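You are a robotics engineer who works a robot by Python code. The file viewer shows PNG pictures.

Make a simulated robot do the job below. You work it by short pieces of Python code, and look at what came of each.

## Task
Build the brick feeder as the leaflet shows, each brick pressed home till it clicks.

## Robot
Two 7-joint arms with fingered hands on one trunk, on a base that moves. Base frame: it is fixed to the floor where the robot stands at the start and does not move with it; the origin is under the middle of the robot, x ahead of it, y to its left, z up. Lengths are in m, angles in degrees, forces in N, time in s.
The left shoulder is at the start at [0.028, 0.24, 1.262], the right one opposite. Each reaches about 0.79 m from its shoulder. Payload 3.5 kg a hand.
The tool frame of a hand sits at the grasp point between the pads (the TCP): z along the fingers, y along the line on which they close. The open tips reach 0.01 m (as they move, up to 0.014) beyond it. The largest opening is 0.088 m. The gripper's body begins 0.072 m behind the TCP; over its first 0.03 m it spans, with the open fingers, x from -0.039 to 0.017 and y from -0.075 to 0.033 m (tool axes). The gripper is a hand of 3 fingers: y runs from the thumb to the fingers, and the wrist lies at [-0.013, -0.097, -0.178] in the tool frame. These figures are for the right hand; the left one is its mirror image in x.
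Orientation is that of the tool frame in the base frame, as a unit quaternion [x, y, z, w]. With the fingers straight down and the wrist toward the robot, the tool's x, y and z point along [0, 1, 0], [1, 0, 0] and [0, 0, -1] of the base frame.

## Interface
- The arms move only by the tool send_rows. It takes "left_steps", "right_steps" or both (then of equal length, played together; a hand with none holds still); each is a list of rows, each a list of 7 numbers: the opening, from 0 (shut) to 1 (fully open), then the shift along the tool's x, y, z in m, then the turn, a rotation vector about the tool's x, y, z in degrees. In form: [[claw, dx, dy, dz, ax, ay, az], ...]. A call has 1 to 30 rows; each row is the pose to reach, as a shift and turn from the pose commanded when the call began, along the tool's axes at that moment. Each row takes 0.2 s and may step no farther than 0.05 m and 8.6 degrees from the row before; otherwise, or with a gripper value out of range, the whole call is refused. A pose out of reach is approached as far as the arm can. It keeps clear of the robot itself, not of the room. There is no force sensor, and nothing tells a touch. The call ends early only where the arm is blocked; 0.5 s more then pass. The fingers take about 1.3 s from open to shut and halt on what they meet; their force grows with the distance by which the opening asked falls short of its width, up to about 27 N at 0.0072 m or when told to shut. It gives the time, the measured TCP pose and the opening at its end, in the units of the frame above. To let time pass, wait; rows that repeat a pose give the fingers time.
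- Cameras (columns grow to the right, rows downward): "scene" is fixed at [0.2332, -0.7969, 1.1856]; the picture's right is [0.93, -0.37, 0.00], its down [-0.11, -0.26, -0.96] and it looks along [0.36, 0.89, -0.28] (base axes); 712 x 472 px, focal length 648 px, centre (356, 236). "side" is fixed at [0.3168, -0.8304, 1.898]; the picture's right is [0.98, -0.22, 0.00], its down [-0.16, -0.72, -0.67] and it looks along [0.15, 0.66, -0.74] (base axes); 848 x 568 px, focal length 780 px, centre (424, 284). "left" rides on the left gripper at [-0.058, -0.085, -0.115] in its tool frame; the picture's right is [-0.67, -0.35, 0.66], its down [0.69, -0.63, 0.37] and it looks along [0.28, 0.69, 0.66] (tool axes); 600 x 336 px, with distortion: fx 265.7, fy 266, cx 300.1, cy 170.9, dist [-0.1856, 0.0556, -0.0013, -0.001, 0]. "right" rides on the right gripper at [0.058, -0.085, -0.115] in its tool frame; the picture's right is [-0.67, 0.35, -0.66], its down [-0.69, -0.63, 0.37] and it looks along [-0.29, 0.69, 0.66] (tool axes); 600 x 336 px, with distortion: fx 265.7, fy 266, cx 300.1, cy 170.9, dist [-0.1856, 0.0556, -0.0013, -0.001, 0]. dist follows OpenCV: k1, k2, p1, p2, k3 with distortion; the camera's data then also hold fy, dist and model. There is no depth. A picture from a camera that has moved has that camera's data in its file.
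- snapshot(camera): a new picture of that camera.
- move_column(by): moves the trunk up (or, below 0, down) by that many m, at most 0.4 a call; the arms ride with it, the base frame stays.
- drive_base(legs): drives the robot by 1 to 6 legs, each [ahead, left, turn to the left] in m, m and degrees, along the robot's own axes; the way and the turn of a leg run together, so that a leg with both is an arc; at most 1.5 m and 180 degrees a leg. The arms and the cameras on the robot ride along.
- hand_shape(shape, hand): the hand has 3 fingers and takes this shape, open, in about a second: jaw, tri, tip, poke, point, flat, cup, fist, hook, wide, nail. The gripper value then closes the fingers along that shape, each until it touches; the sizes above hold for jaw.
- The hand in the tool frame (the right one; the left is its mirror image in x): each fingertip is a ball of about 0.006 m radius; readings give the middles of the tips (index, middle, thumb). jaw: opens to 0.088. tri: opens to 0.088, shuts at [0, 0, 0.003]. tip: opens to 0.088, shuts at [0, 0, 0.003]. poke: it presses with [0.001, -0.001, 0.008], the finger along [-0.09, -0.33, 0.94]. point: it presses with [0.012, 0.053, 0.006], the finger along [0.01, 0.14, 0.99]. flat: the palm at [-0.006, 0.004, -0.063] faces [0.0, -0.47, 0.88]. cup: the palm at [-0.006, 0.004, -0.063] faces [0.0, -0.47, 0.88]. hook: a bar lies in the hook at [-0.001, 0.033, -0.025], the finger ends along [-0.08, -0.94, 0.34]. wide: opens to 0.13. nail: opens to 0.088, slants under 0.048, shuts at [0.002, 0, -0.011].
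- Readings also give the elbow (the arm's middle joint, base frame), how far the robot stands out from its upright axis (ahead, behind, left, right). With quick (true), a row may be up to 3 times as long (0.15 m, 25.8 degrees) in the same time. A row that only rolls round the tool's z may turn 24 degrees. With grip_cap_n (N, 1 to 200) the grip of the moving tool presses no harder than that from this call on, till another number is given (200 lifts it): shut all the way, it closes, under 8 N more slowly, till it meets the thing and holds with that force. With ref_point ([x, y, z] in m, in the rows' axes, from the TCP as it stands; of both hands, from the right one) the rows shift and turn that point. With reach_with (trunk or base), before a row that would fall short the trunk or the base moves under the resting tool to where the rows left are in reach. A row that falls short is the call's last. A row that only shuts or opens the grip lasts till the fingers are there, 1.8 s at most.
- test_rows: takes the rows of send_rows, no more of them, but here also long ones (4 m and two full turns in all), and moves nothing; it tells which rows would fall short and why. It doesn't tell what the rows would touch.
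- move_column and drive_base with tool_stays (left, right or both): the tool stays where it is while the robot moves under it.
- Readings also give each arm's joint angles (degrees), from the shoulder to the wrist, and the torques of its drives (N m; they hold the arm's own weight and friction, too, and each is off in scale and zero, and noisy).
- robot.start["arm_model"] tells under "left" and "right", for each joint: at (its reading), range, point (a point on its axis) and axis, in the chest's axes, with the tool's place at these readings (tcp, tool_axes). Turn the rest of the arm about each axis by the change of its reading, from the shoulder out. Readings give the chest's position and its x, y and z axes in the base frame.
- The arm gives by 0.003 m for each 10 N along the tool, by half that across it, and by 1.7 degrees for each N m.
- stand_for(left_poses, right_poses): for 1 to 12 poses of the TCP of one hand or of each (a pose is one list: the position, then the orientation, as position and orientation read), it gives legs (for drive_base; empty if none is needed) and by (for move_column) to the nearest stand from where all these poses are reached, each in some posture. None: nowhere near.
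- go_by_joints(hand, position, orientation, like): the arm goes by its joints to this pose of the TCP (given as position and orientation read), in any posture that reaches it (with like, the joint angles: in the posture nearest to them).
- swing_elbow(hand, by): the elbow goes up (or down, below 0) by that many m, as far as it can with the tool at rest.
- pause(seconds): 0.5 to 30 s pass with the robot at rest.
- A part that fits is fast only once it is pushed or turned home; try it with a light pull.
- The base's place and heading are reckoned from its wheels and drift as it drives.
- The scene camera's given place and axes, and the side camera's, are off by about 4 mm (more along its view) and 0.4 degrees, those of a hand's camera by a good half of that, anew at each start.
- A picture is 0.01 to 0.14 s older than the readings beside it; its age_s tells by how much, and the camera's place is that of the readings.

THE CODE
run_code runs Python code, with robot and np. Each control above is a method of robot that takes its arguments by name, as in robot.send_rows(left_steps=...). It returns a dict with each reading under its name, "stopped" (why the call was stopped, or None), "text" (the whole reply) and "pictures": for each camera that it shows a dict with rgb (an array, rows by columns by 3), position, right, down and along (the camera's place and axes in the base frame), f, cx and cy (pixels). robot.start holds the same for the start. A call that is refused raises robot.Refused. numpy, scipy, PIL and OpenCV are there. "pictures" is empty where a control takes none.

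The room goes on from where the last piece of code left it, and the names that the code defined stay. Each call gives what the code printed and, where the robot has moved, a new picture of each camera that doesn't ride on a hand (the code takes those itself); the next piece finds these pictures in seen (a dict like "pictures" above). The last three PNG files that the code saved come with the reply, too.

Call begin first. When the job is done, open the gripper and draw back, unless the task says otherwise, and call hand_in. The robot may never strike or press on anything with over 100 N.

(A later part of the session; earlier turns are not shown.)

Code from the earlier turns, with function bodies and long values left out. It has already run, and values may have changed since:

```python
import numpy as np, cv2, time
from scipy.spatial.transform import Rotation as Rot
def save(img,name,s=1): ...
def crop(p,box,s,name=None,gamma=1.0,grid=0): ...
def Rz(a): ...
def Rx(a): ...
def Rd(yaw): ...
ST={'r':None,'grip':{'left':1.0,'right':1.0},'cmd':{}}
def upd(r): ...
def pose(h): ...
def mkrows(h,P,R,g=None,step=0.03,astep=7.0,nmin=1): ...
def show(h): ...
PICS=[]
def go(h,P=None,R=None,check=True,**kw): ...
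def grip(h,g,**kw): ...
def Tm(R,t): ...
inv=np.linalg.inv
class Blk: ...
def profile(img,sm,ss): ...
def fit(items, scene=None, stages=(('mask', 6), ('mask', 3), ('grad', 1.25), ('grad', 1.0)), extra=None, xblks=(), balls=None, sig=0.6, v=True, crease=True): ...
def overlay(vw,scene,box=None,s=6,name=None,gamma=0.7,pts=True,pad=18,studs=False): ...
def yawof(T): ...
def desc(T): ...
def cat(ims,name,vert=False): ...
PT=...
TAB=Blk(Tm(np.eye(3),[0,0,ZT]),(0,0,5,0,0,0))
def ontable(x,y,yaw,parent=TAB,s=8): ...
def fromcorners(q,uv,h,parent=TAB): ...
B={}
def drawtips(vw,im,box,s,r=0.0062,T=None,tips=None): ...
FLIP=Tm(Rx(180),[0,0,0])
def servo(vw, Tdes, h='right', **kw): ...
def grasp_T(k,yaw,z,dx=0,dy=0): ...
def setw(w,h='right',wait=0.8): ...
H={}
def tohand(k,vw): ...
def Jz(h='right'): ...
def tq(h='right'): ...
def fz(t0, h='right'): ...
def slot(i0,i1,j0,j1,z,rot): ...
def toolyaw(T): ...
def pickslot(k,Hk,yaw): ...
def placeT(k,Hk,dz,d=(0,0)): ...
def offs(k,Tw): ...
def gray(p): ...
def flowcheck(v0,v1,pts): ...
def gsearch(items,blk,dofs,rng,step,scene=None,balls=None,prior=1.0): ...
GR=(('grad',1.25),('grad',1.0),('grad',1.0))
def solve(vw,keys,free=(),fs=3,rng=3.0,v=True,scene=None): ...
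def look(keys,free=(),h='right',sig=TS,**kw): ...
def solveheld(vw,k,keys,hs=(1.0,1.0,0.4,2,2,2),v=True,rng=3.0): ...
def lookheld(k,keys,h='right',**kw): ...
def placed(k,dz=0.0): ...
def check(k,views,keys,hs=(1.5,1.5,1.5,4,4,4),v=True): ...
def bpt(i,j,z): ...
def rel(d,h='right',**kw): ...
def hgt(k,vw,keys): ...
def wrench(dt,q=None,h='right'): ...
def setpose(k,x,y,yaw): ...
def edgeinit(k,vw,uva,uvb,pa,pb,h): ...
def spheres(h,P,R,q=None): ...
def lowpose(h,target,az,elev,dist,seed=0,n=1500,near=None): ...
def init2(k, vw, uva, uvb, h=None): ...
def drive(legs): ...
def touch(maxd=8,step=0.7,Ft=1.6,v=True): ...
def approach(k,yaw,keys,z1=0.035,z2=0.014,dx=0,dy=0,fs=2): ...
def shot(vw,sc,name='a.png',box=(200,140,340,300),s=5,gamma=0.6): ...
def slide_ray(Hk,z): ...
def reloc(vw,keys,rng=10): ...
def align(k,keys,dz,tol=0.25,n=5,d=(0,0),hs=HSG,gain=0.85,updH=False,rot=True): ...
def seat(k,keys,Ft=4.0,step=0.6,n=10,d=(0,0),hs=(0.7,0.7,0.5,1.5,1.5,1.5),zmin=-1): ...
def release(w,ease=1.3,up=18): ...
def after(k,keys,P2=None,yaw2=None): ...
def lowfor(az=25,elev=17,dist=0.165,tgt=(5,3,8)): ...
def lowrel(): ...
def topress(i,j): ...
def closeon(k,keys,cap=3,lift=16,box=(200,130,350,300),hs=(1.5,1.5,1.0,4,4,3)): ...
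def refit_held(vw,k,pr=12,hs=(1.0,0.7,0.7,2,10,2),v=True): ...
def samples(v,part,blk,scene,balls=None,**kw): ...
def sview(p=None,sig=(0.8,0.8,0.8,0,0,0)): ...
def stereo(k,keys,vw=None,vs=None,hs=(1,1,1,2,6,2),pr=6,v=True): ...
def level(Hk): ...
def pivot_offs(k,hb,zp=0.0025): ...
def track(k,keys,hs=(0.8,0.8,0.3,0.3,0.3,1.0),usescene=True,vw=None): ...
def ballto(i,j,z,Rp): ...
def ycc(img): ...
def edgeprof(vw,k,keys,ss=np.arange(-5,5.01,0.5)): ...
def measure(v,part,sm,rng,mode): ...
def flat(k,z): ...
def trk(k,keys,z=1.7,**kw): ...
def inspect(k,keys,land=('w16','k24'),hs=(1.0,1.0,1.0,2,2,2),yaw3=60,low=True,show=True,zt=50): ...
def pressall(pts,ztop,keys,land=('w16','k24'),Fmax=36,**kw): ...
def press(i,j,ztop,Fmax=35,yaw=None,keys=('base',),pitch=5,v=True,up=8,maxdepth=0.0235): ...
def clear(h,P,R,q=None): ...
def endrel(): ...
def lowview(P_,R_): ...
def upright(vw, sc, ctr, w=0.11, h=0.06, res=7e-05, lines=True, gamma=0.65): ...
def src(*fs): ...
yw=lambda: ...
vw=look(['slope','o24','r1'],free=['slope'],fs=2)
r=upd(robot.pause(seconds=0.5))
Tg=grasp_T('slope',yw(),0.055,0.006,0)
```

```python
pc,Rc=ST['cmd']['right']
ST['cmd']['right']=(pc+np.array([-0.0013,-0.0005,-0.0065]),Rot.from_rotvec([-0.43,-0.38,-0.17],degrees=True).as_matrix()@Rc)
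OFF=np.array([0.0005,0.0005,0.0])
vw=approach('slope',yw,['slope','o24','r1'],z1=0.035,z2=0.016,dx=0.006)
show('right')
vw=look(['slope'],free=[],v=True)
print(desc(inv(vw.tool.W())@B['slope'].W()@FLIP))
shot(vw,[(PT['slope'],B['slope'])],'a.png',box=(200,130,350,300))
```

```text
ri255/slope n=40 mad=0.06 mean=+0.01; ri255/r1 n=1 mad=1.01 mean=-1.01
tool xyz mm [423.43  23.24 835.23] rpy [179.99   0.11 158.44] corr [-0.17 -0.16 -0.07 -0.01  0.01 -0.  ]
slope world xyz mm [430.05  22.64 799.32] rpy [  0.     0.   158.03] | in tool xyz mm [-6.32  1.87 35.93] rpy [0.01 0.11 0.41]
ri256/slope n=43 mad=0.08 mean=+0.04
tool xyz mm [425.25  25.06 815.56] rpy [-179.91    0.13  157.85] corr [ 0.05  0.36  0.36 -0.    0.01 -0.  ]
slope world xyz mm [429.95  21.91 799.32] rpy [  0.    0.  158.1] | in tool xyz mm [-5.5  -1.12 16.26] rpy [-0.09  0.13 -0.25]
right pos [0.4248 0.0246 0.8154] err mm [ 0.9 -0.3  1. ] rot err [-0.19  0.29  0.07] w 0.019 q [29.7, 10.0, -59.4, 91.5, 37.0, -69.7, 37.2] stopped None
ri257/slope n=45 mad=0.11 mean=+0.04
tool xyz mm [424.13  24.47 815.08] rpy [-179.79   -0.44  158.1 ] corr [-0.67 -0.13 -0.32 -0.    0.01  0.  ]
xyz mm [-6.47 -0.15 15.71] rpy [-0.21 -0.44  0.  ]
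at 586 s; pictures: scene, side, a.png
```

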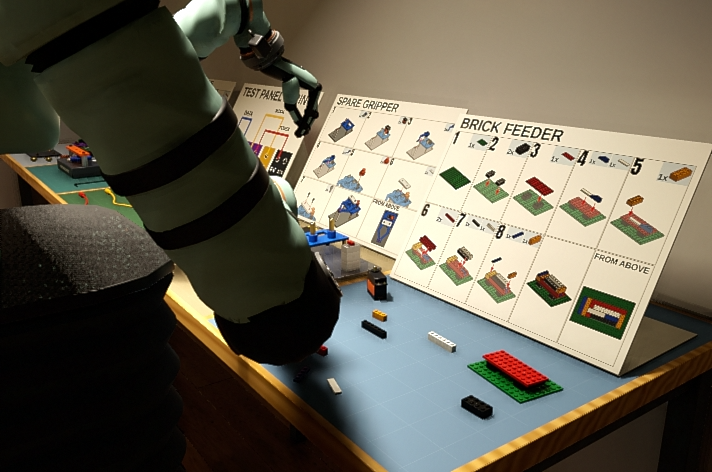

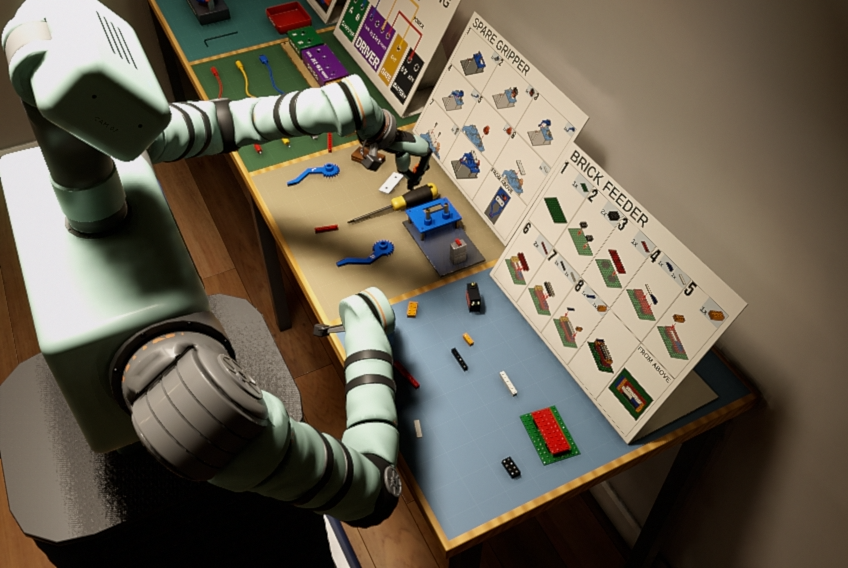

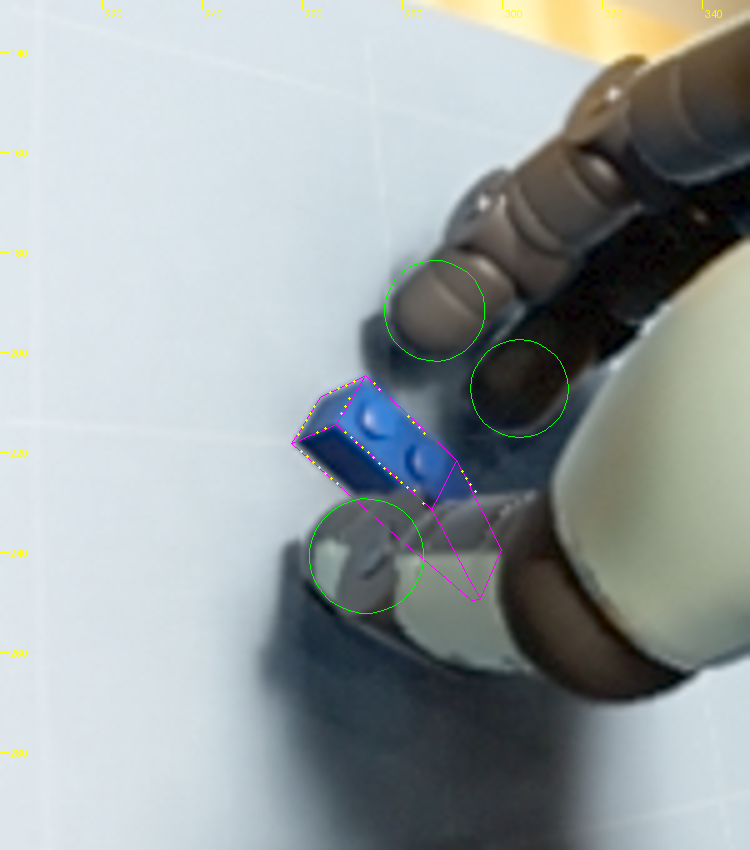

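```python
rel([0,0,-3.5],step=0.002,hold=1)
touch(maxd=5,step=0.7)
rel([0,0,0.6],hold=1)
v1,v2,hb=closeon('slope',['slope'],cap=3,lift=16)
```

```text
touch [(811.2, -0.1), (809.4, -0.4), (808.9, -0.4), (810.9, 0.7), (810.8, 3.2)]
grip right 0.0048 [[0.0062, 0.01, 0.0042], [-0.007, 0.008, 0.0024], [0.0001, -0.0129, 0.0029]] None
0.0002 [[0.0083, 0.0073, 0.0042], [-0.0072, 0.0064, 0.0039], [0.0002, -0.0104, 0.0025]]
ri258/slope n=25 mad=0.14 mean=+0.03
tool xyz mm [424.46  24.95 810.37] rpy [-179.67   -0.53  157.99] corr [0.06 0.05 0.17 0.   0.01 0.  ]
slope world xyz mm [429.42  21.5  799.32] rpy [  0.     0.   157.64] | in tool xyz mm [-5.99 -1.28 11.  ] rpy [-0.34 -0.52  0.35]
ri259/slope n=22 mad=0.14 mean=+0.02
tool xyz mm [424.4  24.7 824.7] rpy [-179.78   -0.54  157.99] corr [-0. -0.  0.  0. -0. -0.] 
held xyz mm [-6.09 -1.06 11.02] rpy [ 0.57 -0.52  1.57] d [-0.1   0.22  0.02  0.91  0.02  1.23] sd [0.44 0.81 0.87 2.37 2.05 1.65]
0.0038 [[0.0073, 0.0076, 0.003], [-0.007, 0.0058, 0.0027], [0.0002, -0.0104, 0.0025]]
at 593 s; pictures: scene, side, a.png
```

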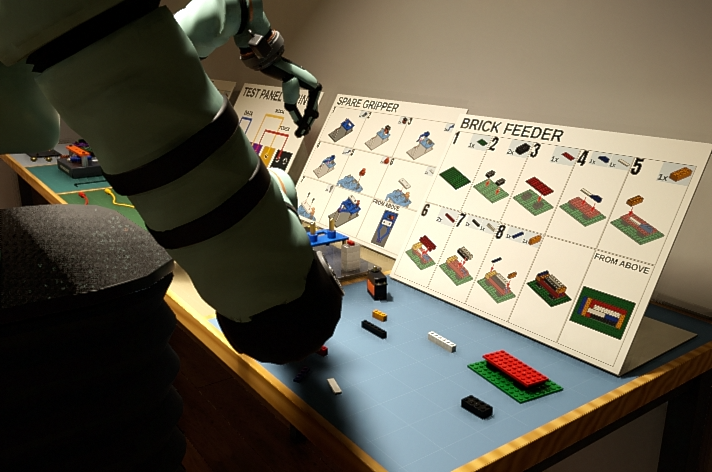

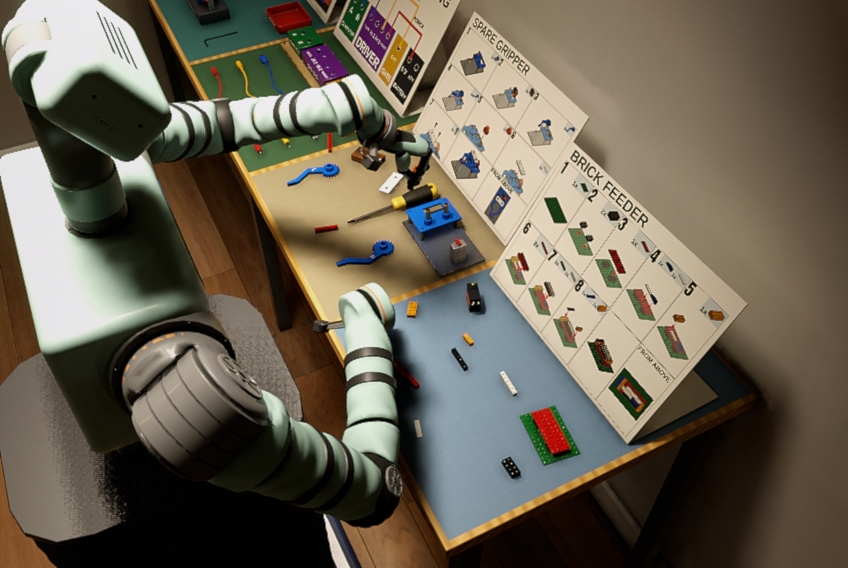

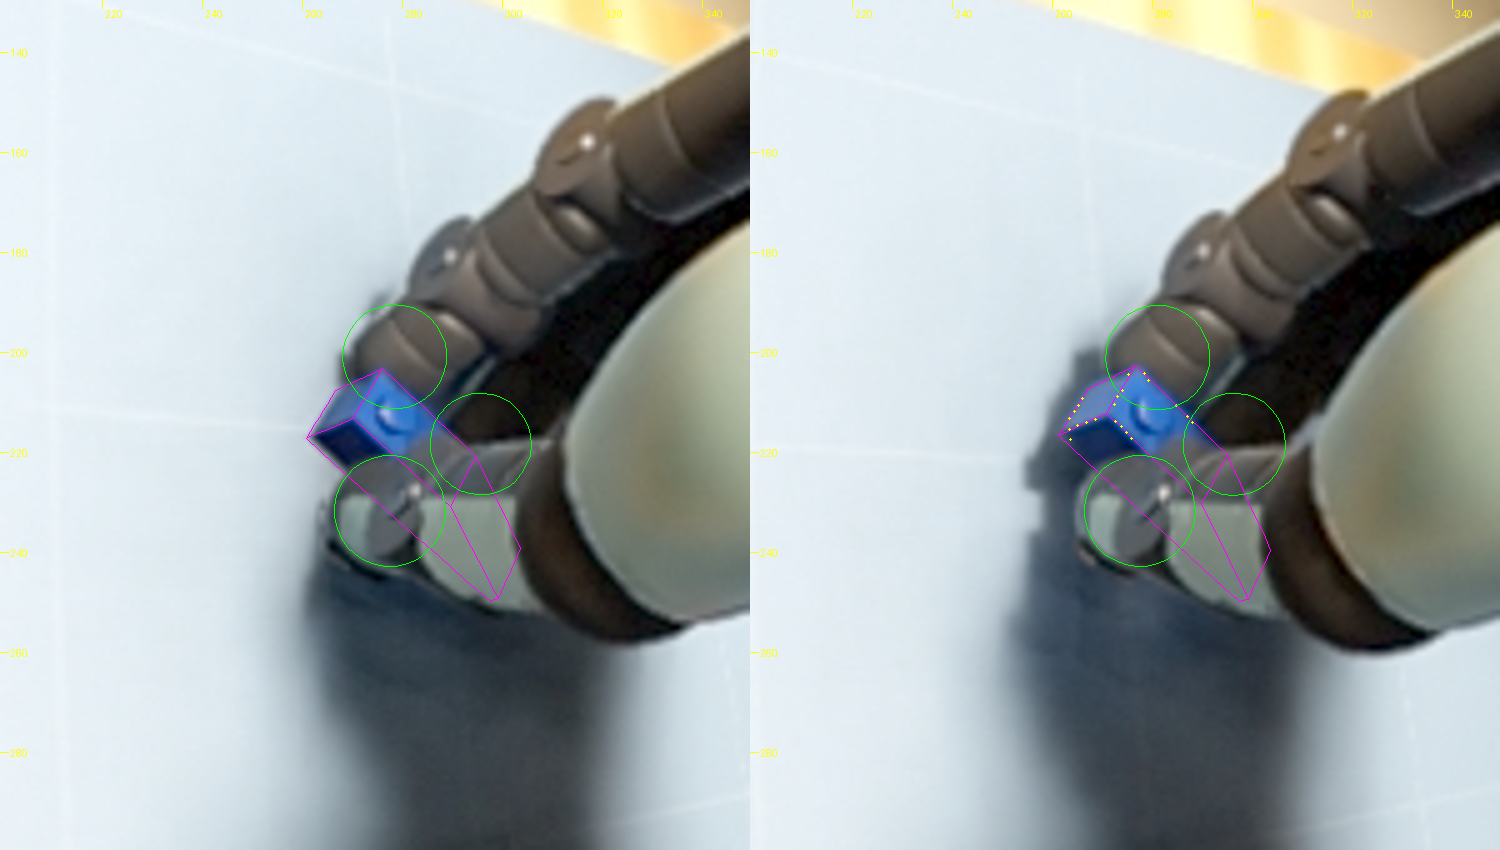

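```python
H['slope']=hb.T()
rel([0,0,35],step=0.012)
go('right',[0.50,-0.12,0.86],Rd(90),step=0.02,astep=5,v=False)
go('right',[0.53,-0.19,0.86],Rd(116),step=0.02,astep=5,hold=1)
print(clear('right',*pose('right'),ST['r']['right_joint angles']),ST['r']['right_elbow'])
go('right',[0.53,-0.19,0.825],Rd(116),step=0.01,hold=1)
v2,hb=lookheld('slope',['r1','k16','bp','tile'])
shot(v2,[(PT['slope'],hb)],'a.png',box=(200,130,350,300)); save(v2.p['rgb'],'b.png',2)
```

```text
right pos [ 0.5299 -0.1899  0.8621] err mm [-0.1  0.1  2.1] rot err [ 0.22  0.05 -0.35] w 0.0018 q [38.1, 46.6, -52.2, 92.6, 111.2, -73.6, -44.5] stopped None
[0.0481 0.2115 0.0898] [0.4255, -0.5091, 1.0949]
right pos [ 0.5306 -0.1897  0.8272] err mm [0.6 0.3 2.2] rot err [ 0.2   0.16 -0.35] w 0.0019 q [36.1, 43.0, -52.7, 86.8, 109.2, -71.9, -49.6] stopped None
ri260/r1 n=54 mad=0.25 mean=+0.04; ri260/bp n=52 mad=0.12 mean=+0.03; ri260/tile n=60 mad=0.30 mean=-0.23; ri260/slope n=19 mad=0.15 mean=-0.01
tool xyz mm [ 529.33 -190.69  827.05] rpy [ 179.74   -0.1  -154.27] corr [-1.27 -0.99 -0.15 -0.01  0.04  0.08] 
held xyz mm [-6.06 -1.15 11.05] rpy [ 0.61 -1.35  1.9 ] d [ 0.03 -0.09  0.03  0.06 -0.83  0.33] sd [0.37 0.59 0.39 1.7  1.58 1.59]
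at 599 s; pictures: scene, side, a.png, b.png
```

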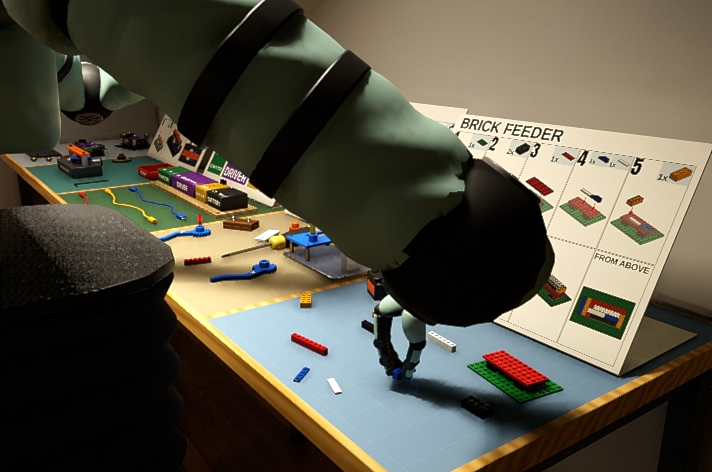

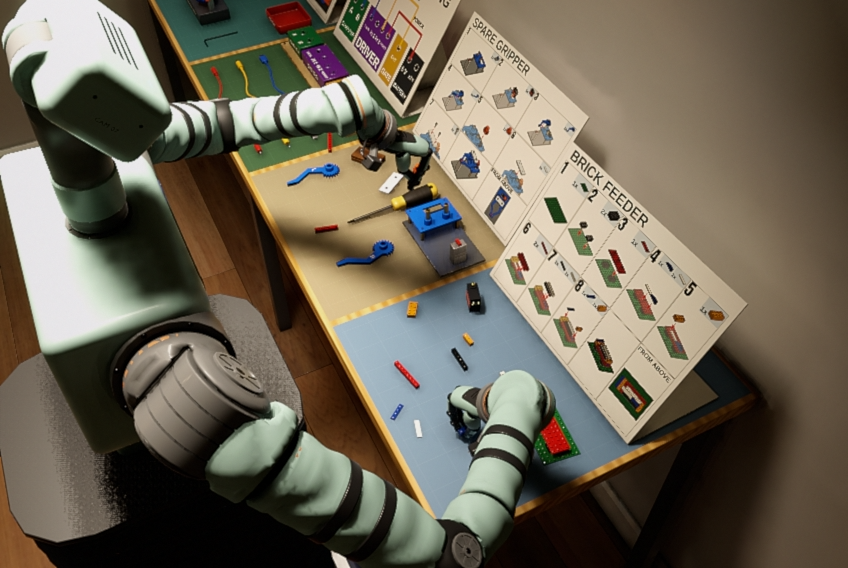

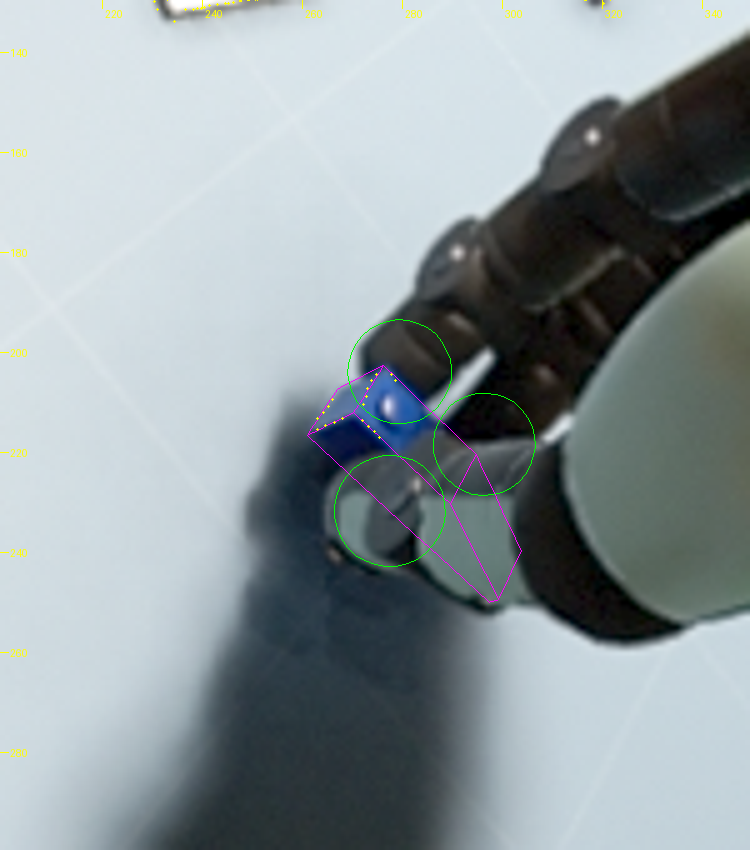

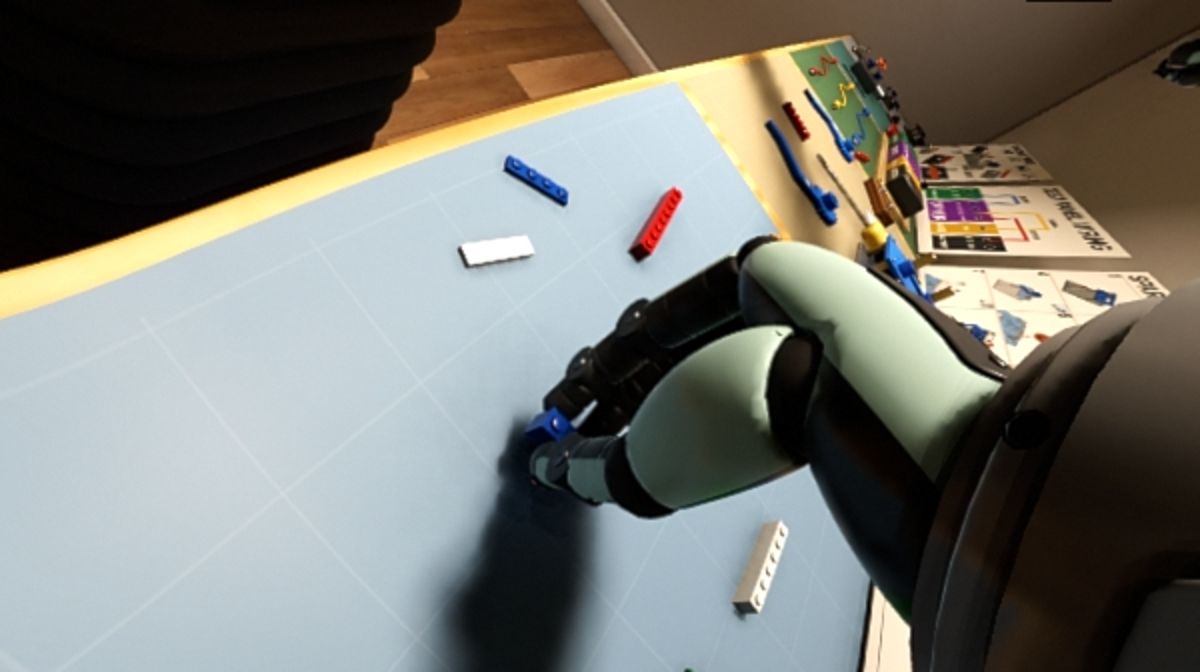

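```python
rel([0,0,-13.5],step=0.004,hold=1)
touch(maxd=5,step=0.6,Ft=1.4)
v2,hb=lookheld('slope',['r1','bp','tile'],v=False)
Tw=hb.W(); print(desc(Tw))
release(0.020,ease=0.3,up=25)
Tt=inv(TAB.W())@Tw; B['slope']=ontable(Tt[0,3],Tt[1,3],yawof(Tt)); B['slope'].sig[:]=0
vw=look(['slope','r1','bp','tile'],free=['slope'],fs=2)
shot(vw,[(PT['slope'],B['slope'])],'a.png',box=(200,150,350,320))
```

```text
touch [(813.4, -0.6), (810.8, -0.2), (810.5, -0.3), (810.4, 0.8), (811.3, 3.2)]
xyz mm [ 535.15 -190.08  800.51] rpy [  -0.02    0.53 -156.66]
grip right 0.0231 [[0.008, 0.0164, 0.0028], [-0.006, 0.016, 0.0028], [0.0002, -0.0199, 0.002]] None
0.0203 [[0.007, 0.0146, 0.0025], [-0.008, 0.0144, 0.0025], [0.0003, -0.0154, 0.002]]
ri262/slope n=38 mad=0.13 mean=+0.02; ri262/r1 n=62 mad=0.24 mean=+0.14; ri262/bp n=52 mad=0.11 mean=+0.04; ri262/tile n=52 mad=0.14 mean=-0.04
tool xyz mm [ 528.76 -190.81  834.44] rpy [ 179.81   -0.01 -154.36] corr [-0.44 -1.31  0.04  0.05  0.06 -0.01]
slope world xyz mm [ 534.47 -188.2   799.32] rpy [   0.     0.  -158.6] | in tool xyz mm [-6.28 -0.23 35.12] rpy [ 0.18 -0.02  4.24]
at 608 s; pictures: scene, side, a.png
```

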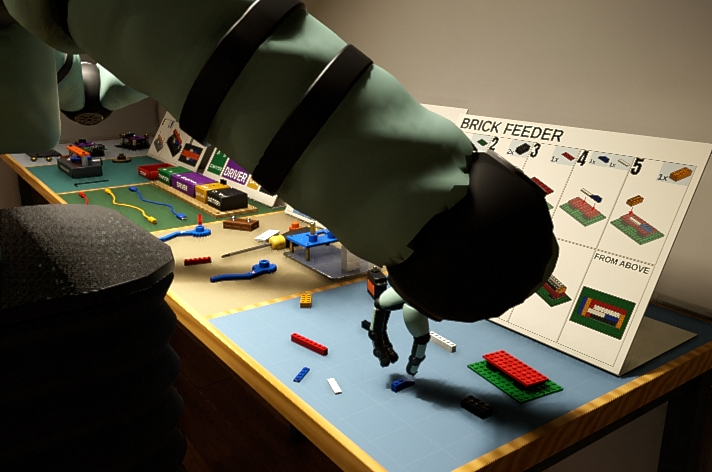

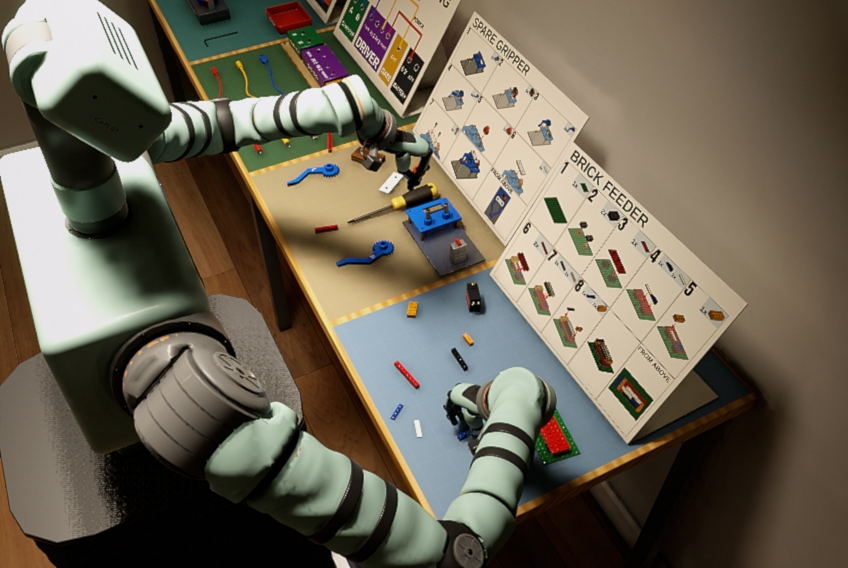

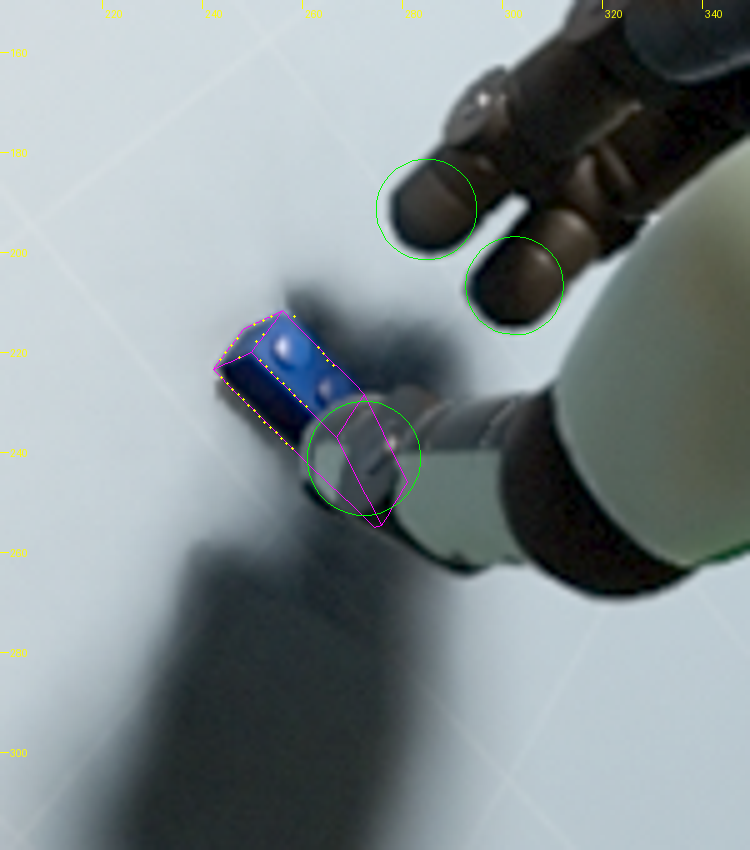

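```python
go('right',[0.53,-0.19,0.89],v=False)
for y_ in (70,20,-25):
    go('right',[0.53,-0.19,0.89],Rd(y_),v=False); print(y_,clear('right',*pose('right'),ST['r']['right_joint angles']),ST['r']['right_elbow'])
yw=lambda:yawof(B['slope'].W())+90
Tg=grasp_T('slope',yw(),0.07,-0.006,0)
go('right',Tg[:3,3],Tg[:3,:3],hold=1); print(clear('right',*pose('right'),ST['r']['right_joint angles']),ST['r']['right_elbow'])
vw=look(['slope','base','rp','k24','w16'],free=['slope'],fs=2)
save(vw.p['rgb'],'b.png',2)
```

```text
70 [0.0754 0.2203 0.1001] [0.3948, -0.5477, 1.087]
20 [0.0756 0.2114 0.0942] [0.3352, -0.495, 1.012]
-25 [0.0761 0.2152 0.0955] [0.2702, -0.3742, 0.9652]
Traceback (most recent call last):
  File "code93", line 6, in <module>
    go('right',Tg[:3,3],Tg[:3,:3],hold=1); print(clear('right',*pose('right'),ST['r']['right_joint angles']),ST['r']['right_elbow'])
    ~~^^^^^^^^^^^^^^^^^^^^^^^^^^^^^^^^^^^
  File "code8", line 11, in go
    raise RuntimeError('unreachable: '+t)
RuntimeError: unreachable: right hand would fall short: row 6 (row 6: the arm would meet the robot's body; short by 0.002 m and 4.0 degrees; the last pose is in reach with the trunk moved by 0.05 m; with reach_with the robot looks for a place from which the rows are in reach)
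right fingertips at the last pose, as now bent (base frame): [[0.541, -0.203, 0.867], [0.528, -0.208, 0.867], [0.523, -0.175, 0.867]]
at 615 s; pictures: scene, side
```

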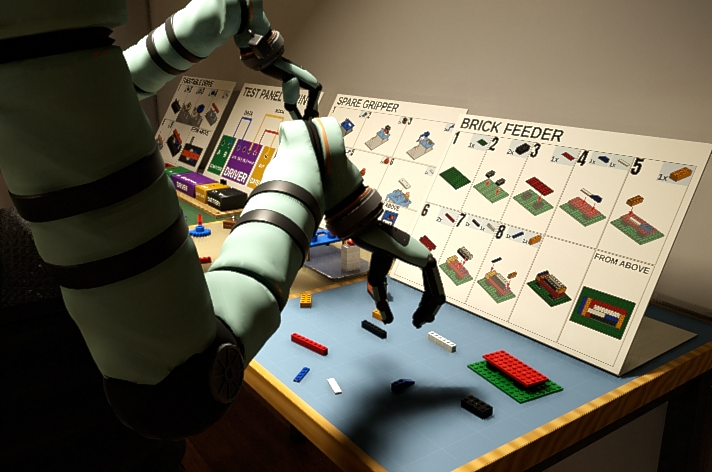

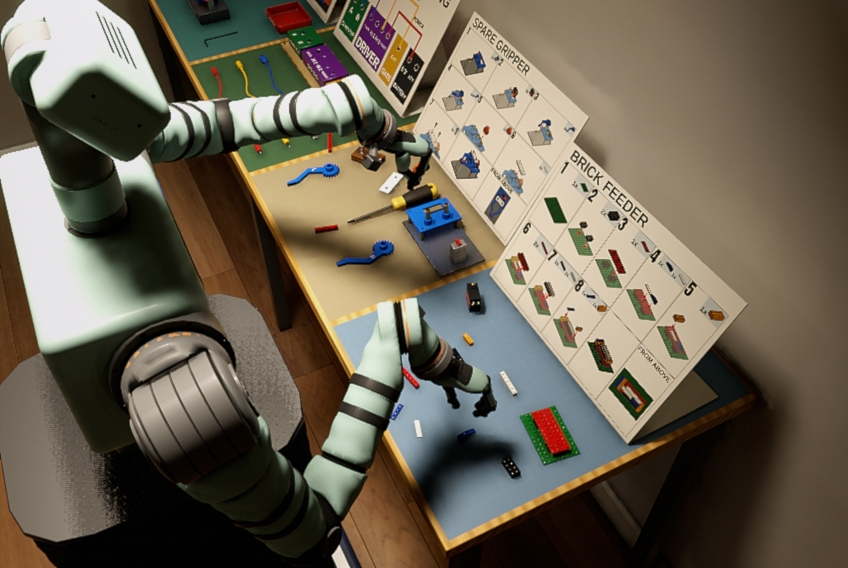

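```python
for z in (0.05,0.035,0.016,0.010):
    Tg=grasp_T('slope',yw(),z,-0.006,0)
    rows=mkrows('right',Tg[:3,3],Tg[:3,:3])
    print(z,robot.test_rows(right_steps=rows)['text'].split('\n')[0])
```

```text
0.05 every row is in reach
0.035 every row is in reach
0.016 every row is in reach
0.01 every row is in reach
at 615 s; pictures: scene, side
```

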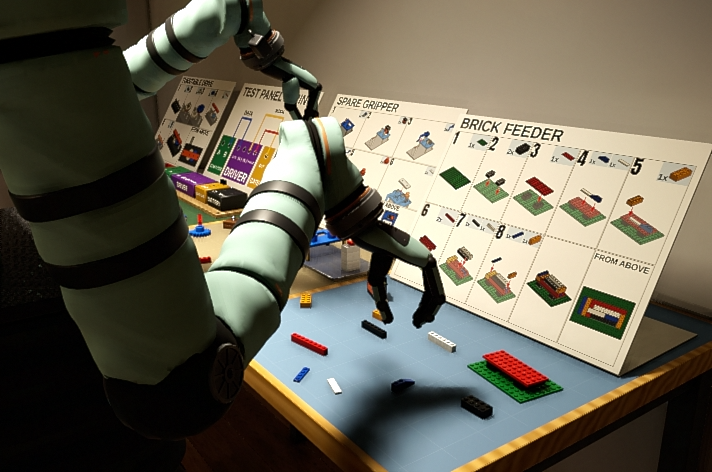

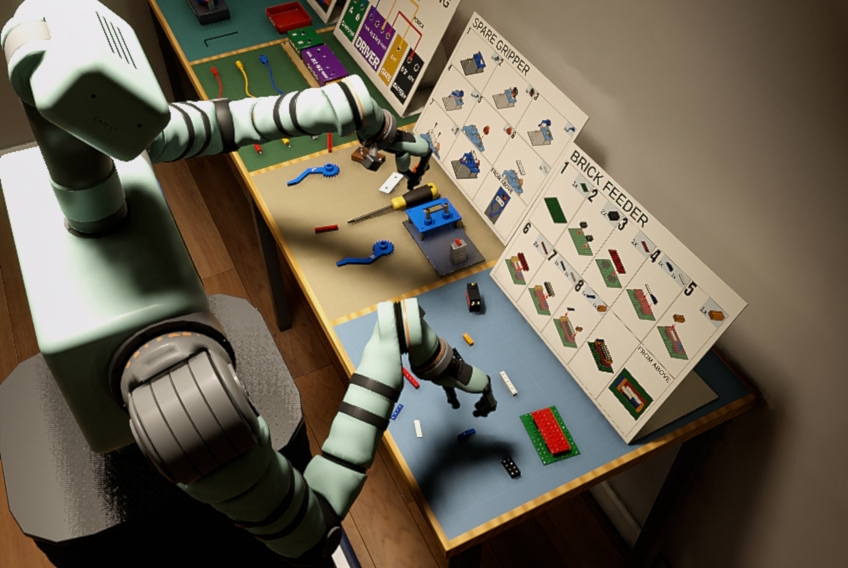

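```python
Tg=grasp_T('slope',yw(),0.045,-0.006,0)
go('right',Tg[:3,3],Tg[:3,:3],hold=1); print(clear('right',*pose('right'),ST['r']['right_joint angles']),ST['r']['right_elbow'])
KS=['slope','base','rp','k24','w16']
vw=look(KS,free=['slope'],fs=2)
servo(vw,grasp_T('slope',yw(),0.016,-0.006,0),step=0.008,hold=1,v=False)
vw=look(KS,free=['slope'],fs=1)
Tg=grasp_T('slope',yw(),0.014,-0.006,0); servo(vw,Tg,hold=1)
vw=look(KS,free=['slope'],fs=0.7)
shot(vw,[(PT['slope'],B['slope'])],'a.png',box=(200,130,350,300)); save(vw.p['rgb'],'b.png',2)
```

```text
right pos [ 0.5305 -0.191   0.8443] err mm [ 1.6 -0.6 -0. ] rot err [-0.18  0.32  0.03] w 0.0191 q [18.5, -5.8, -23.8, 89.2, 34.4, -160.1, 171.1] stopped None
[0.0303 0.2028 0.0801] [0.2869, -0.3097, 0.9794]
ri263/slope n=7 mad=0.17 mean=+0.02; ri263/base n=222 mad=0.09 mean=+0.01; ri263/rp n=169 mad=0.20 mean=+0.01; ri263/k24 n=16 mad=0.33 mean=-0.33; ri263/w16 n=31 mad=0.33 mean=+0.27
tool xyz mm [ 533.02 -189.7   845.21] rpy [179.88   0.    21.32] corr [ 2.52  1.3   0.91  0.06 -0.36 -0.11]
slope world xyz mm [ 536.14 -188.39  799.32] rpy [   0.      0.   -159.25] | in tool xyz mm [ 3.38 -0.18 45.89] rpy [  -0.12   -0.   -179.43]
ri264/slope n=6 mad=0.35 mean=+0.10; ri264/base n=196 mad=0.10 mean=-0.00; ri264/rp n=113 mad=0.22 mean=+0.00; ri264/k24 n=49 mad=0.17 mean=+0.04; ri264/w16 n=164 mad=0.09 mean=+0.06
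tool xyz mm [ 526.2  -190.32  816.82] rpy [-179.96    0.07   20.68] corr [-0.8   0.78  0.92  0.02  0.08 -0.19]
slope world xyz mm [ 535.55 -187.92  799.32] rpy [   0.      0.   -159.35] | in tool xyz mm [ 9.62  1.07 17.49] rpy [   0.04   -0.07 -179.98]
right pos [ 0.5303 -0.1907  0.8121] err mm [0.2 0.2 1.2] rot err [-0.1   0.04  0.06] w 0.0191 q [19.5, -2.2, -27.8, 83.6, 33.9, -151.1, 171.3] stopped None
ri265/slope n=5 mad=0.12 mean=+0.10; ri265/base n=194 mad=0.10 mean=+0.00; ri265/rp n=118 mad=0.24 mean=-0.04; ri265/k24 n=45 mad=0.16 mean=+0.04; ri265/w16 n=176 mad=0.08 mean=+0.04
tool xyz mm [ 529.67 -189.75  813.01] rpy [-179.94    0.09   20.69] corr [-0.63  0.95  0.91  0.03  0.11 -0.18]
slope world xyz mm [ 535.49 -187.74  799.32] rpy [   0.      0.   -159.37] | in tool xyz mm [ 6.17  0.19 13.69] rpy [   0.06   -0.09 -179.94]
at 619 s; pictures: scene, side, a.png, b.png
```

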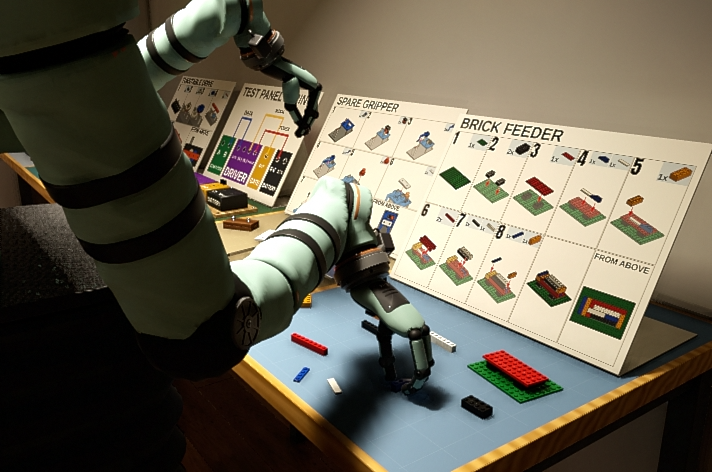

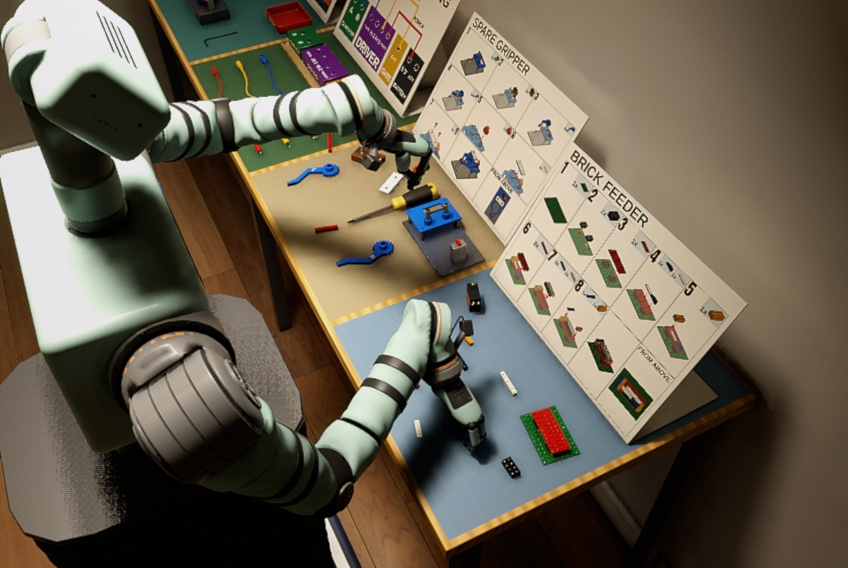

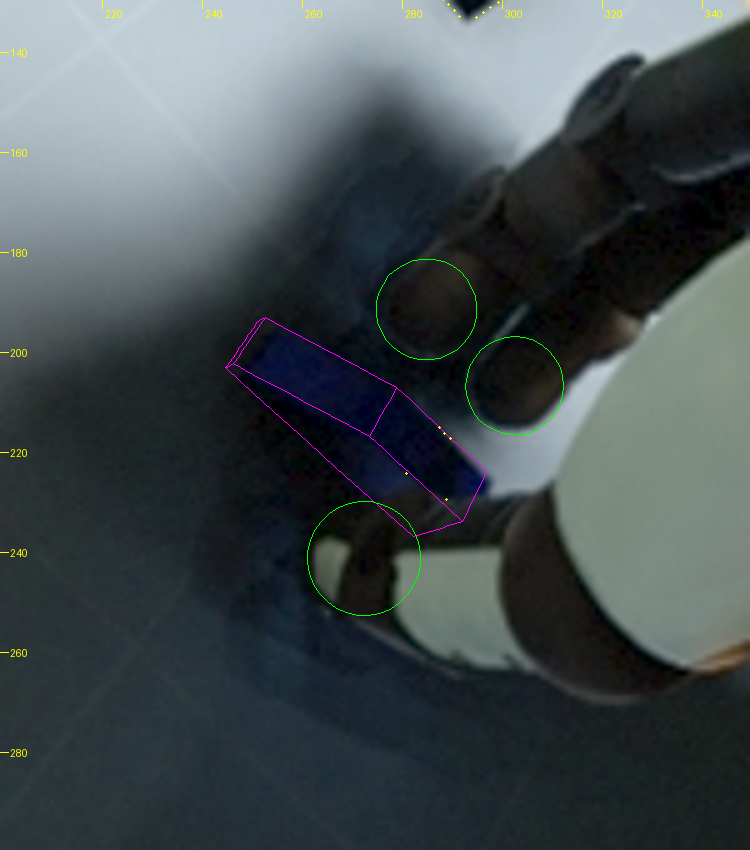

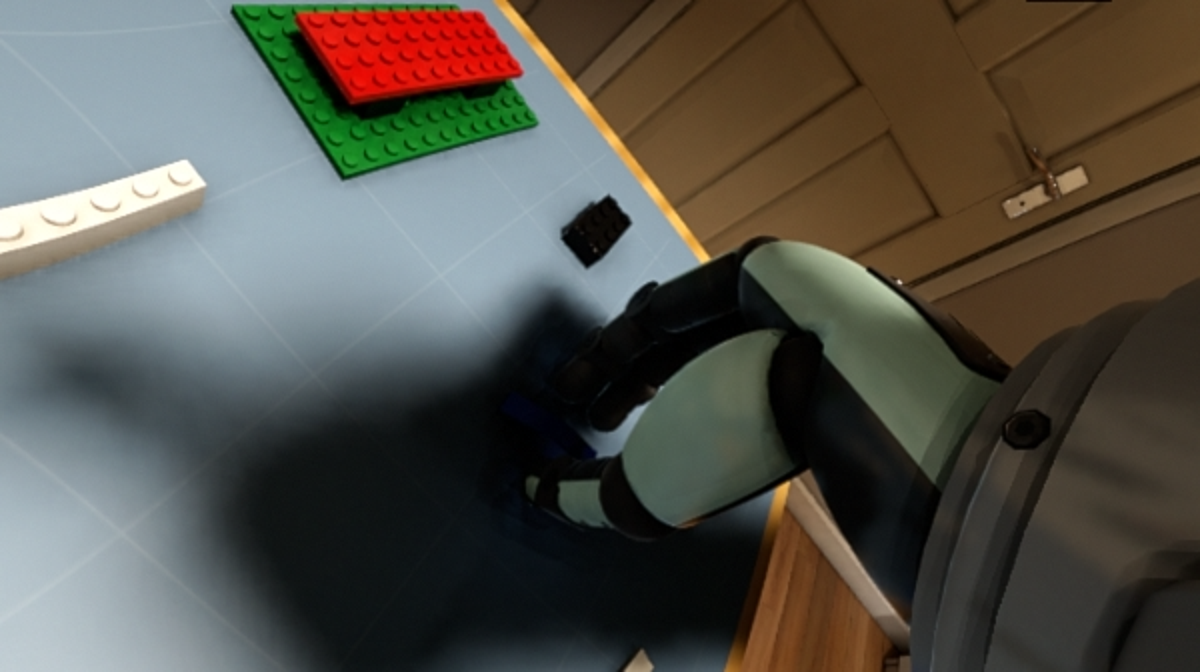

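```python
Rc=ST['cmd']['right'][1]
rel(Rc@np.array([-1.5,0,0])+[0,0,-1.0],hold=1)
touch(maxd=5,step=0.7)
rel([0,0,0.5],hold=1)
grip('right',0.0,grip_cap_n=3); r=upd(robot.pause(seconds=0.8)); print(r['right_grip_width'],r['right_fingertips'])
v1=look(['base','rp','k24','w16'])
Hs=Tm(Rz(180)@Rx(180),[0.0062,-0.001,v1.tool.W()[2,3]-TAB.W()[2,3]]); print(desc(Hs@FLIP), desc(inv(v1.tool.W())@B['slope'].W()@FLIP))
H['slope']=Hs
rel([0,0,25],step=0.004,hold=1)
print(ST['r']['right_grip_width'],ST['r']['right_fingertips'])
go('right',[0.55,-0.19,0.85],Rd(-40),step=0.015,astep=5,v=False)
go('right',[0.60,-0.20,0.855],Rd(7),step=0.015,astep=5,hold=1)
v2,hb=lookheld('slope',['base','rp','k24','w16'],hs=(1.5,1.5,0.7,3,3,3))
shot(v2,[(PT['slope'],hb)],'a.png',box=(200,130,350,300)); save(v2.p['rgb'],'b.png',2)
```

```text
touch [(811.1, -0.2), (810.7, 2.0)]
grip right 0.0 [[0.0076, 0.0053, 0.0037], [-0.0082, 0.0073, 0.0043], [0.0, -0.0108, 0.0033]] None
0.0015 [[0.0075, 0.0043, 0.0044], [-0.0073, 0.0064, 0.003], [-0.0011, -0.0112, 0.0031]]
ri266/base n=256 mad=0.09 mean=-0.03; ri266/rp n=175 mad=0.17 mean=+0.09; ri266/k24 n=17 mad=0.44 mean=+0.05; ri266/w16 n=30 mad=0.62 mean=+0.32
tool xyz mm [ 532.29 -190.69  810.03] rpy [-179.9    -0.12   20.72] corr [ 3.19 -0.09 -0.07  0.03 -0.09 -0.15]
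xyz mm [ 6.2  -1.   10.71] rpy [ -0.   0. 180.] xyz mm [ 4.01 -1.61 10.72] rpy [   0.1     0.12 -179.91]
0.0003 [[0.0075, 0.0043, 0.0044], [-0.0068, 0.0084, 0.0033], [0.0008, -0.0111, 0.0035]]
right pos [ 0.601  -0.1991  0.8572] err mm [1.  0.9 2.2] rot err [-0.09  0.08 -0.19] w 0.0003 q [33.9, 41.2, -54.8, 104.9, 40.2, -90.0, 100.1] stopped None
ri267/base n=79 mad=0.32 mean=-0.16; ri267/rp n=55 mad=0.58 mean=-0.09; ri267/k24 n=13 mad=0.20 mean=+0.20; ri267/w16 n=108 mad=0.19 mean=+0.02; ri267/slope n=51 mad=0.29 mean=-0.05
tool xyz mm [ 599.68 -199.94  856.26] rpy [-179.88    0.22   96.88] corr [-1.32 -0.84 -0.94 -0.15  0.02  0.07] 
held xyz mm [ 6.09 -4.27 11.2 ] rpy [  2.1    1.36 177.25] d [-0.11 -3.27  0.49 -2.13 -1.3  -2.78] sd [0.31 0.5  0.65 1.87 2.47 1.73]
at 630 s; pictures: scene, side, a.png, b.png
```

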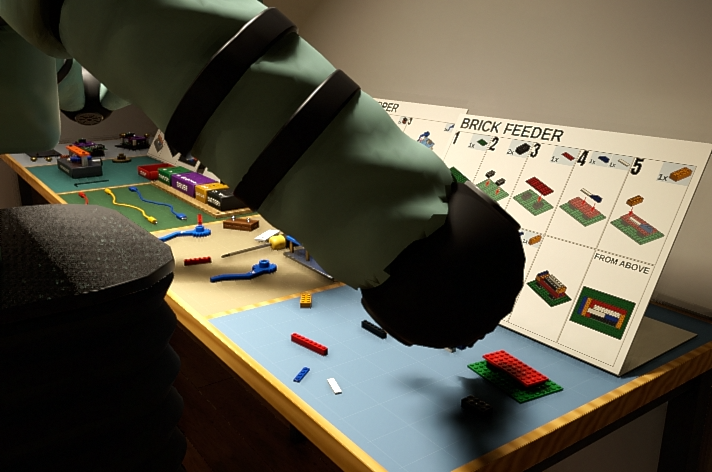

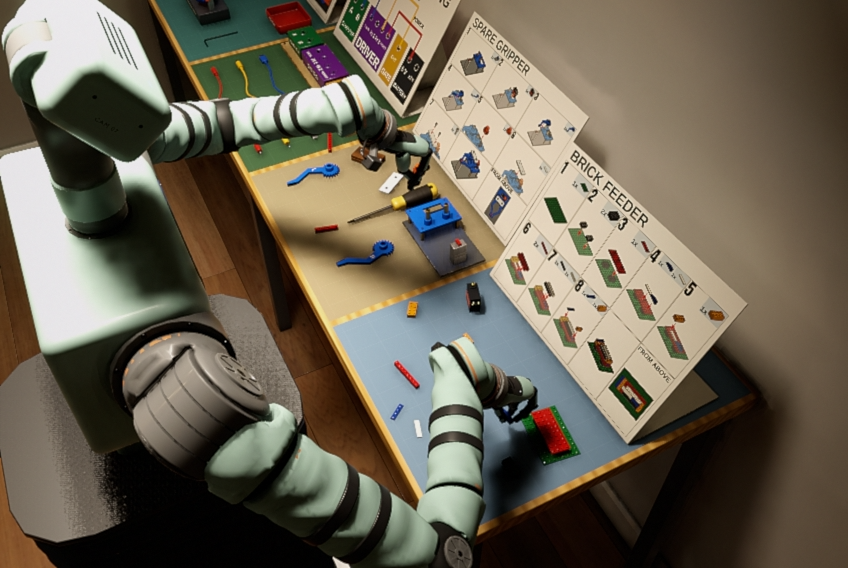

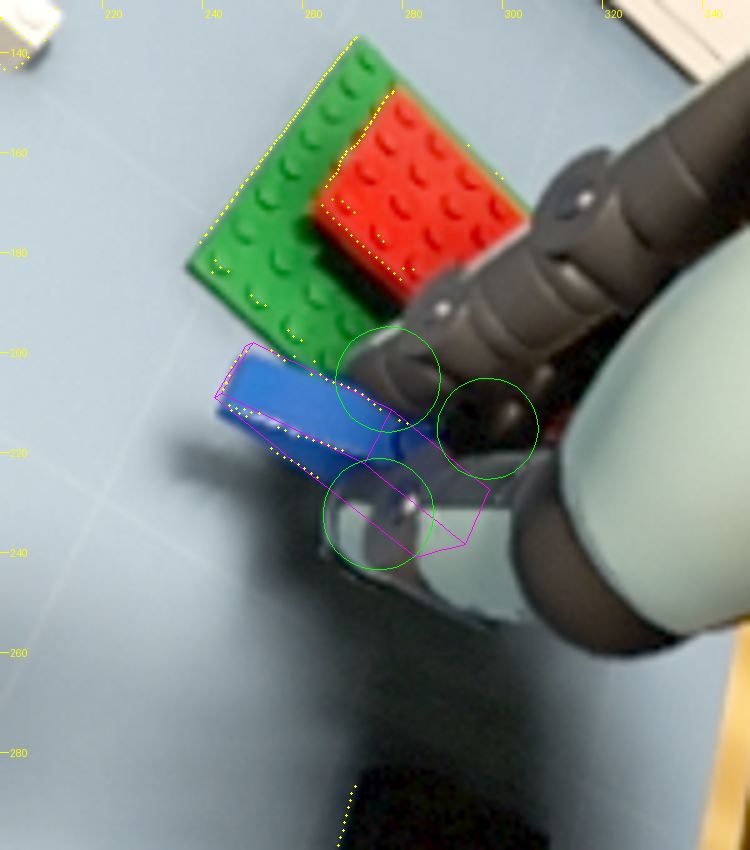

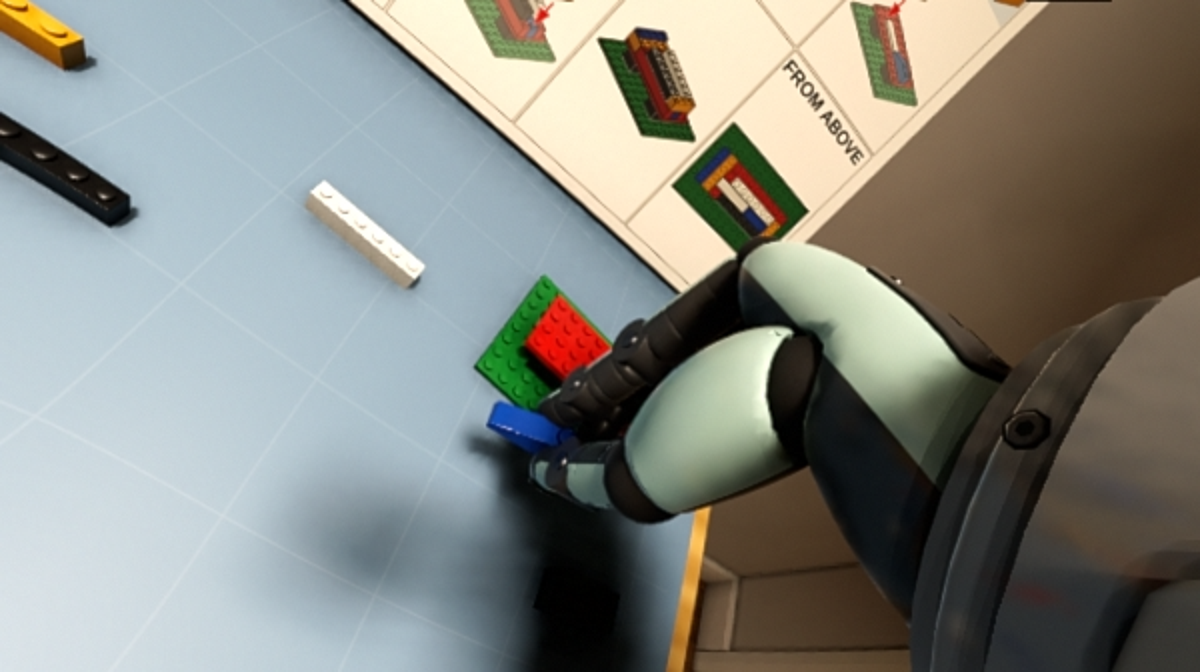

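```python
def widefit(vw,k,H0,yr=20,hs=(2,2,0.7,4,4,3),v=True):
    res=[]
    sg=vw.tool.sig.copy(); vw.tool.sig[:]=0
    for a in np.arange(-yr,yr+0.1,3.0):
        T=H0.copy(); T[:3,:3]=Rz(a)@H0[:3,:3]
        hb=Blk(T,(3,3,0.7,4,4,3),parent=vw.tool); it=[(vw,PT[k],hb)]
        s=gsearch(it,hb,[0,1,5],[3,4,1.5],[.3,.3,.75],prior=0.2)
        if s is not None: res.append((s,a,hb.T()))
    res.sort(key=lambda x:-x[0])
    if v: print([(round(s,2),a) for s,a,_ in res])
    hb=Blk(res[0][2],hs,parent=vw.tool); fit([(vw,PT[k],hb)],stages=GR,v=v); vw.tool.sig[:]=sg
    if v: print('held',desc(hb.T()@FLIP),np.round(hb.sd,2))
    return hb
hb=widefit(v2,'slope',Hs)
im1=shot(v2,[(PT['slope'],hb)],None,box=(225,175,315,255),s=9)
im2=crop(v2.p,(225,175,315,255),9,gamma=0.6)
cat([im1,im2],'a.png')
```

```text
[(np.float64(0.86), np.float64(-8.0)), (np.float64(0.85), np.float64(-11.0)), (np.float64(0.83), np.float64(-14.0)), (np.float64(0.8), np.float64(-17.0)), (np.float64(0.78), np.float64(-5.0)), (np.float64(0.67), np.float64(-2.0)), (np.float64(0.64), np.float64(-20.0)), (np.float64(0.55), np.float64(1.0)), (np.float64(0.46), np.float64(4.0)), (np.float64(0.36), np.float64(7.0)), (np.float64(0.27), np.float64(19.0)), (np.float64(0.26), np.float64(10.0)), (np.float64(0.25), np.float64(13.0)), (np.float64(0.24), np.float64(16.0))]
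ri267/slope n=59 mad=0.12 mean=-0.04
held xyz mm [ 6.26 -4.35 10.57] rpy [ -0.89   0.71 169.85] [0.36 0.49 0.66 1.89 2.89 1.67]
at 630 s; pictures: a.png
```

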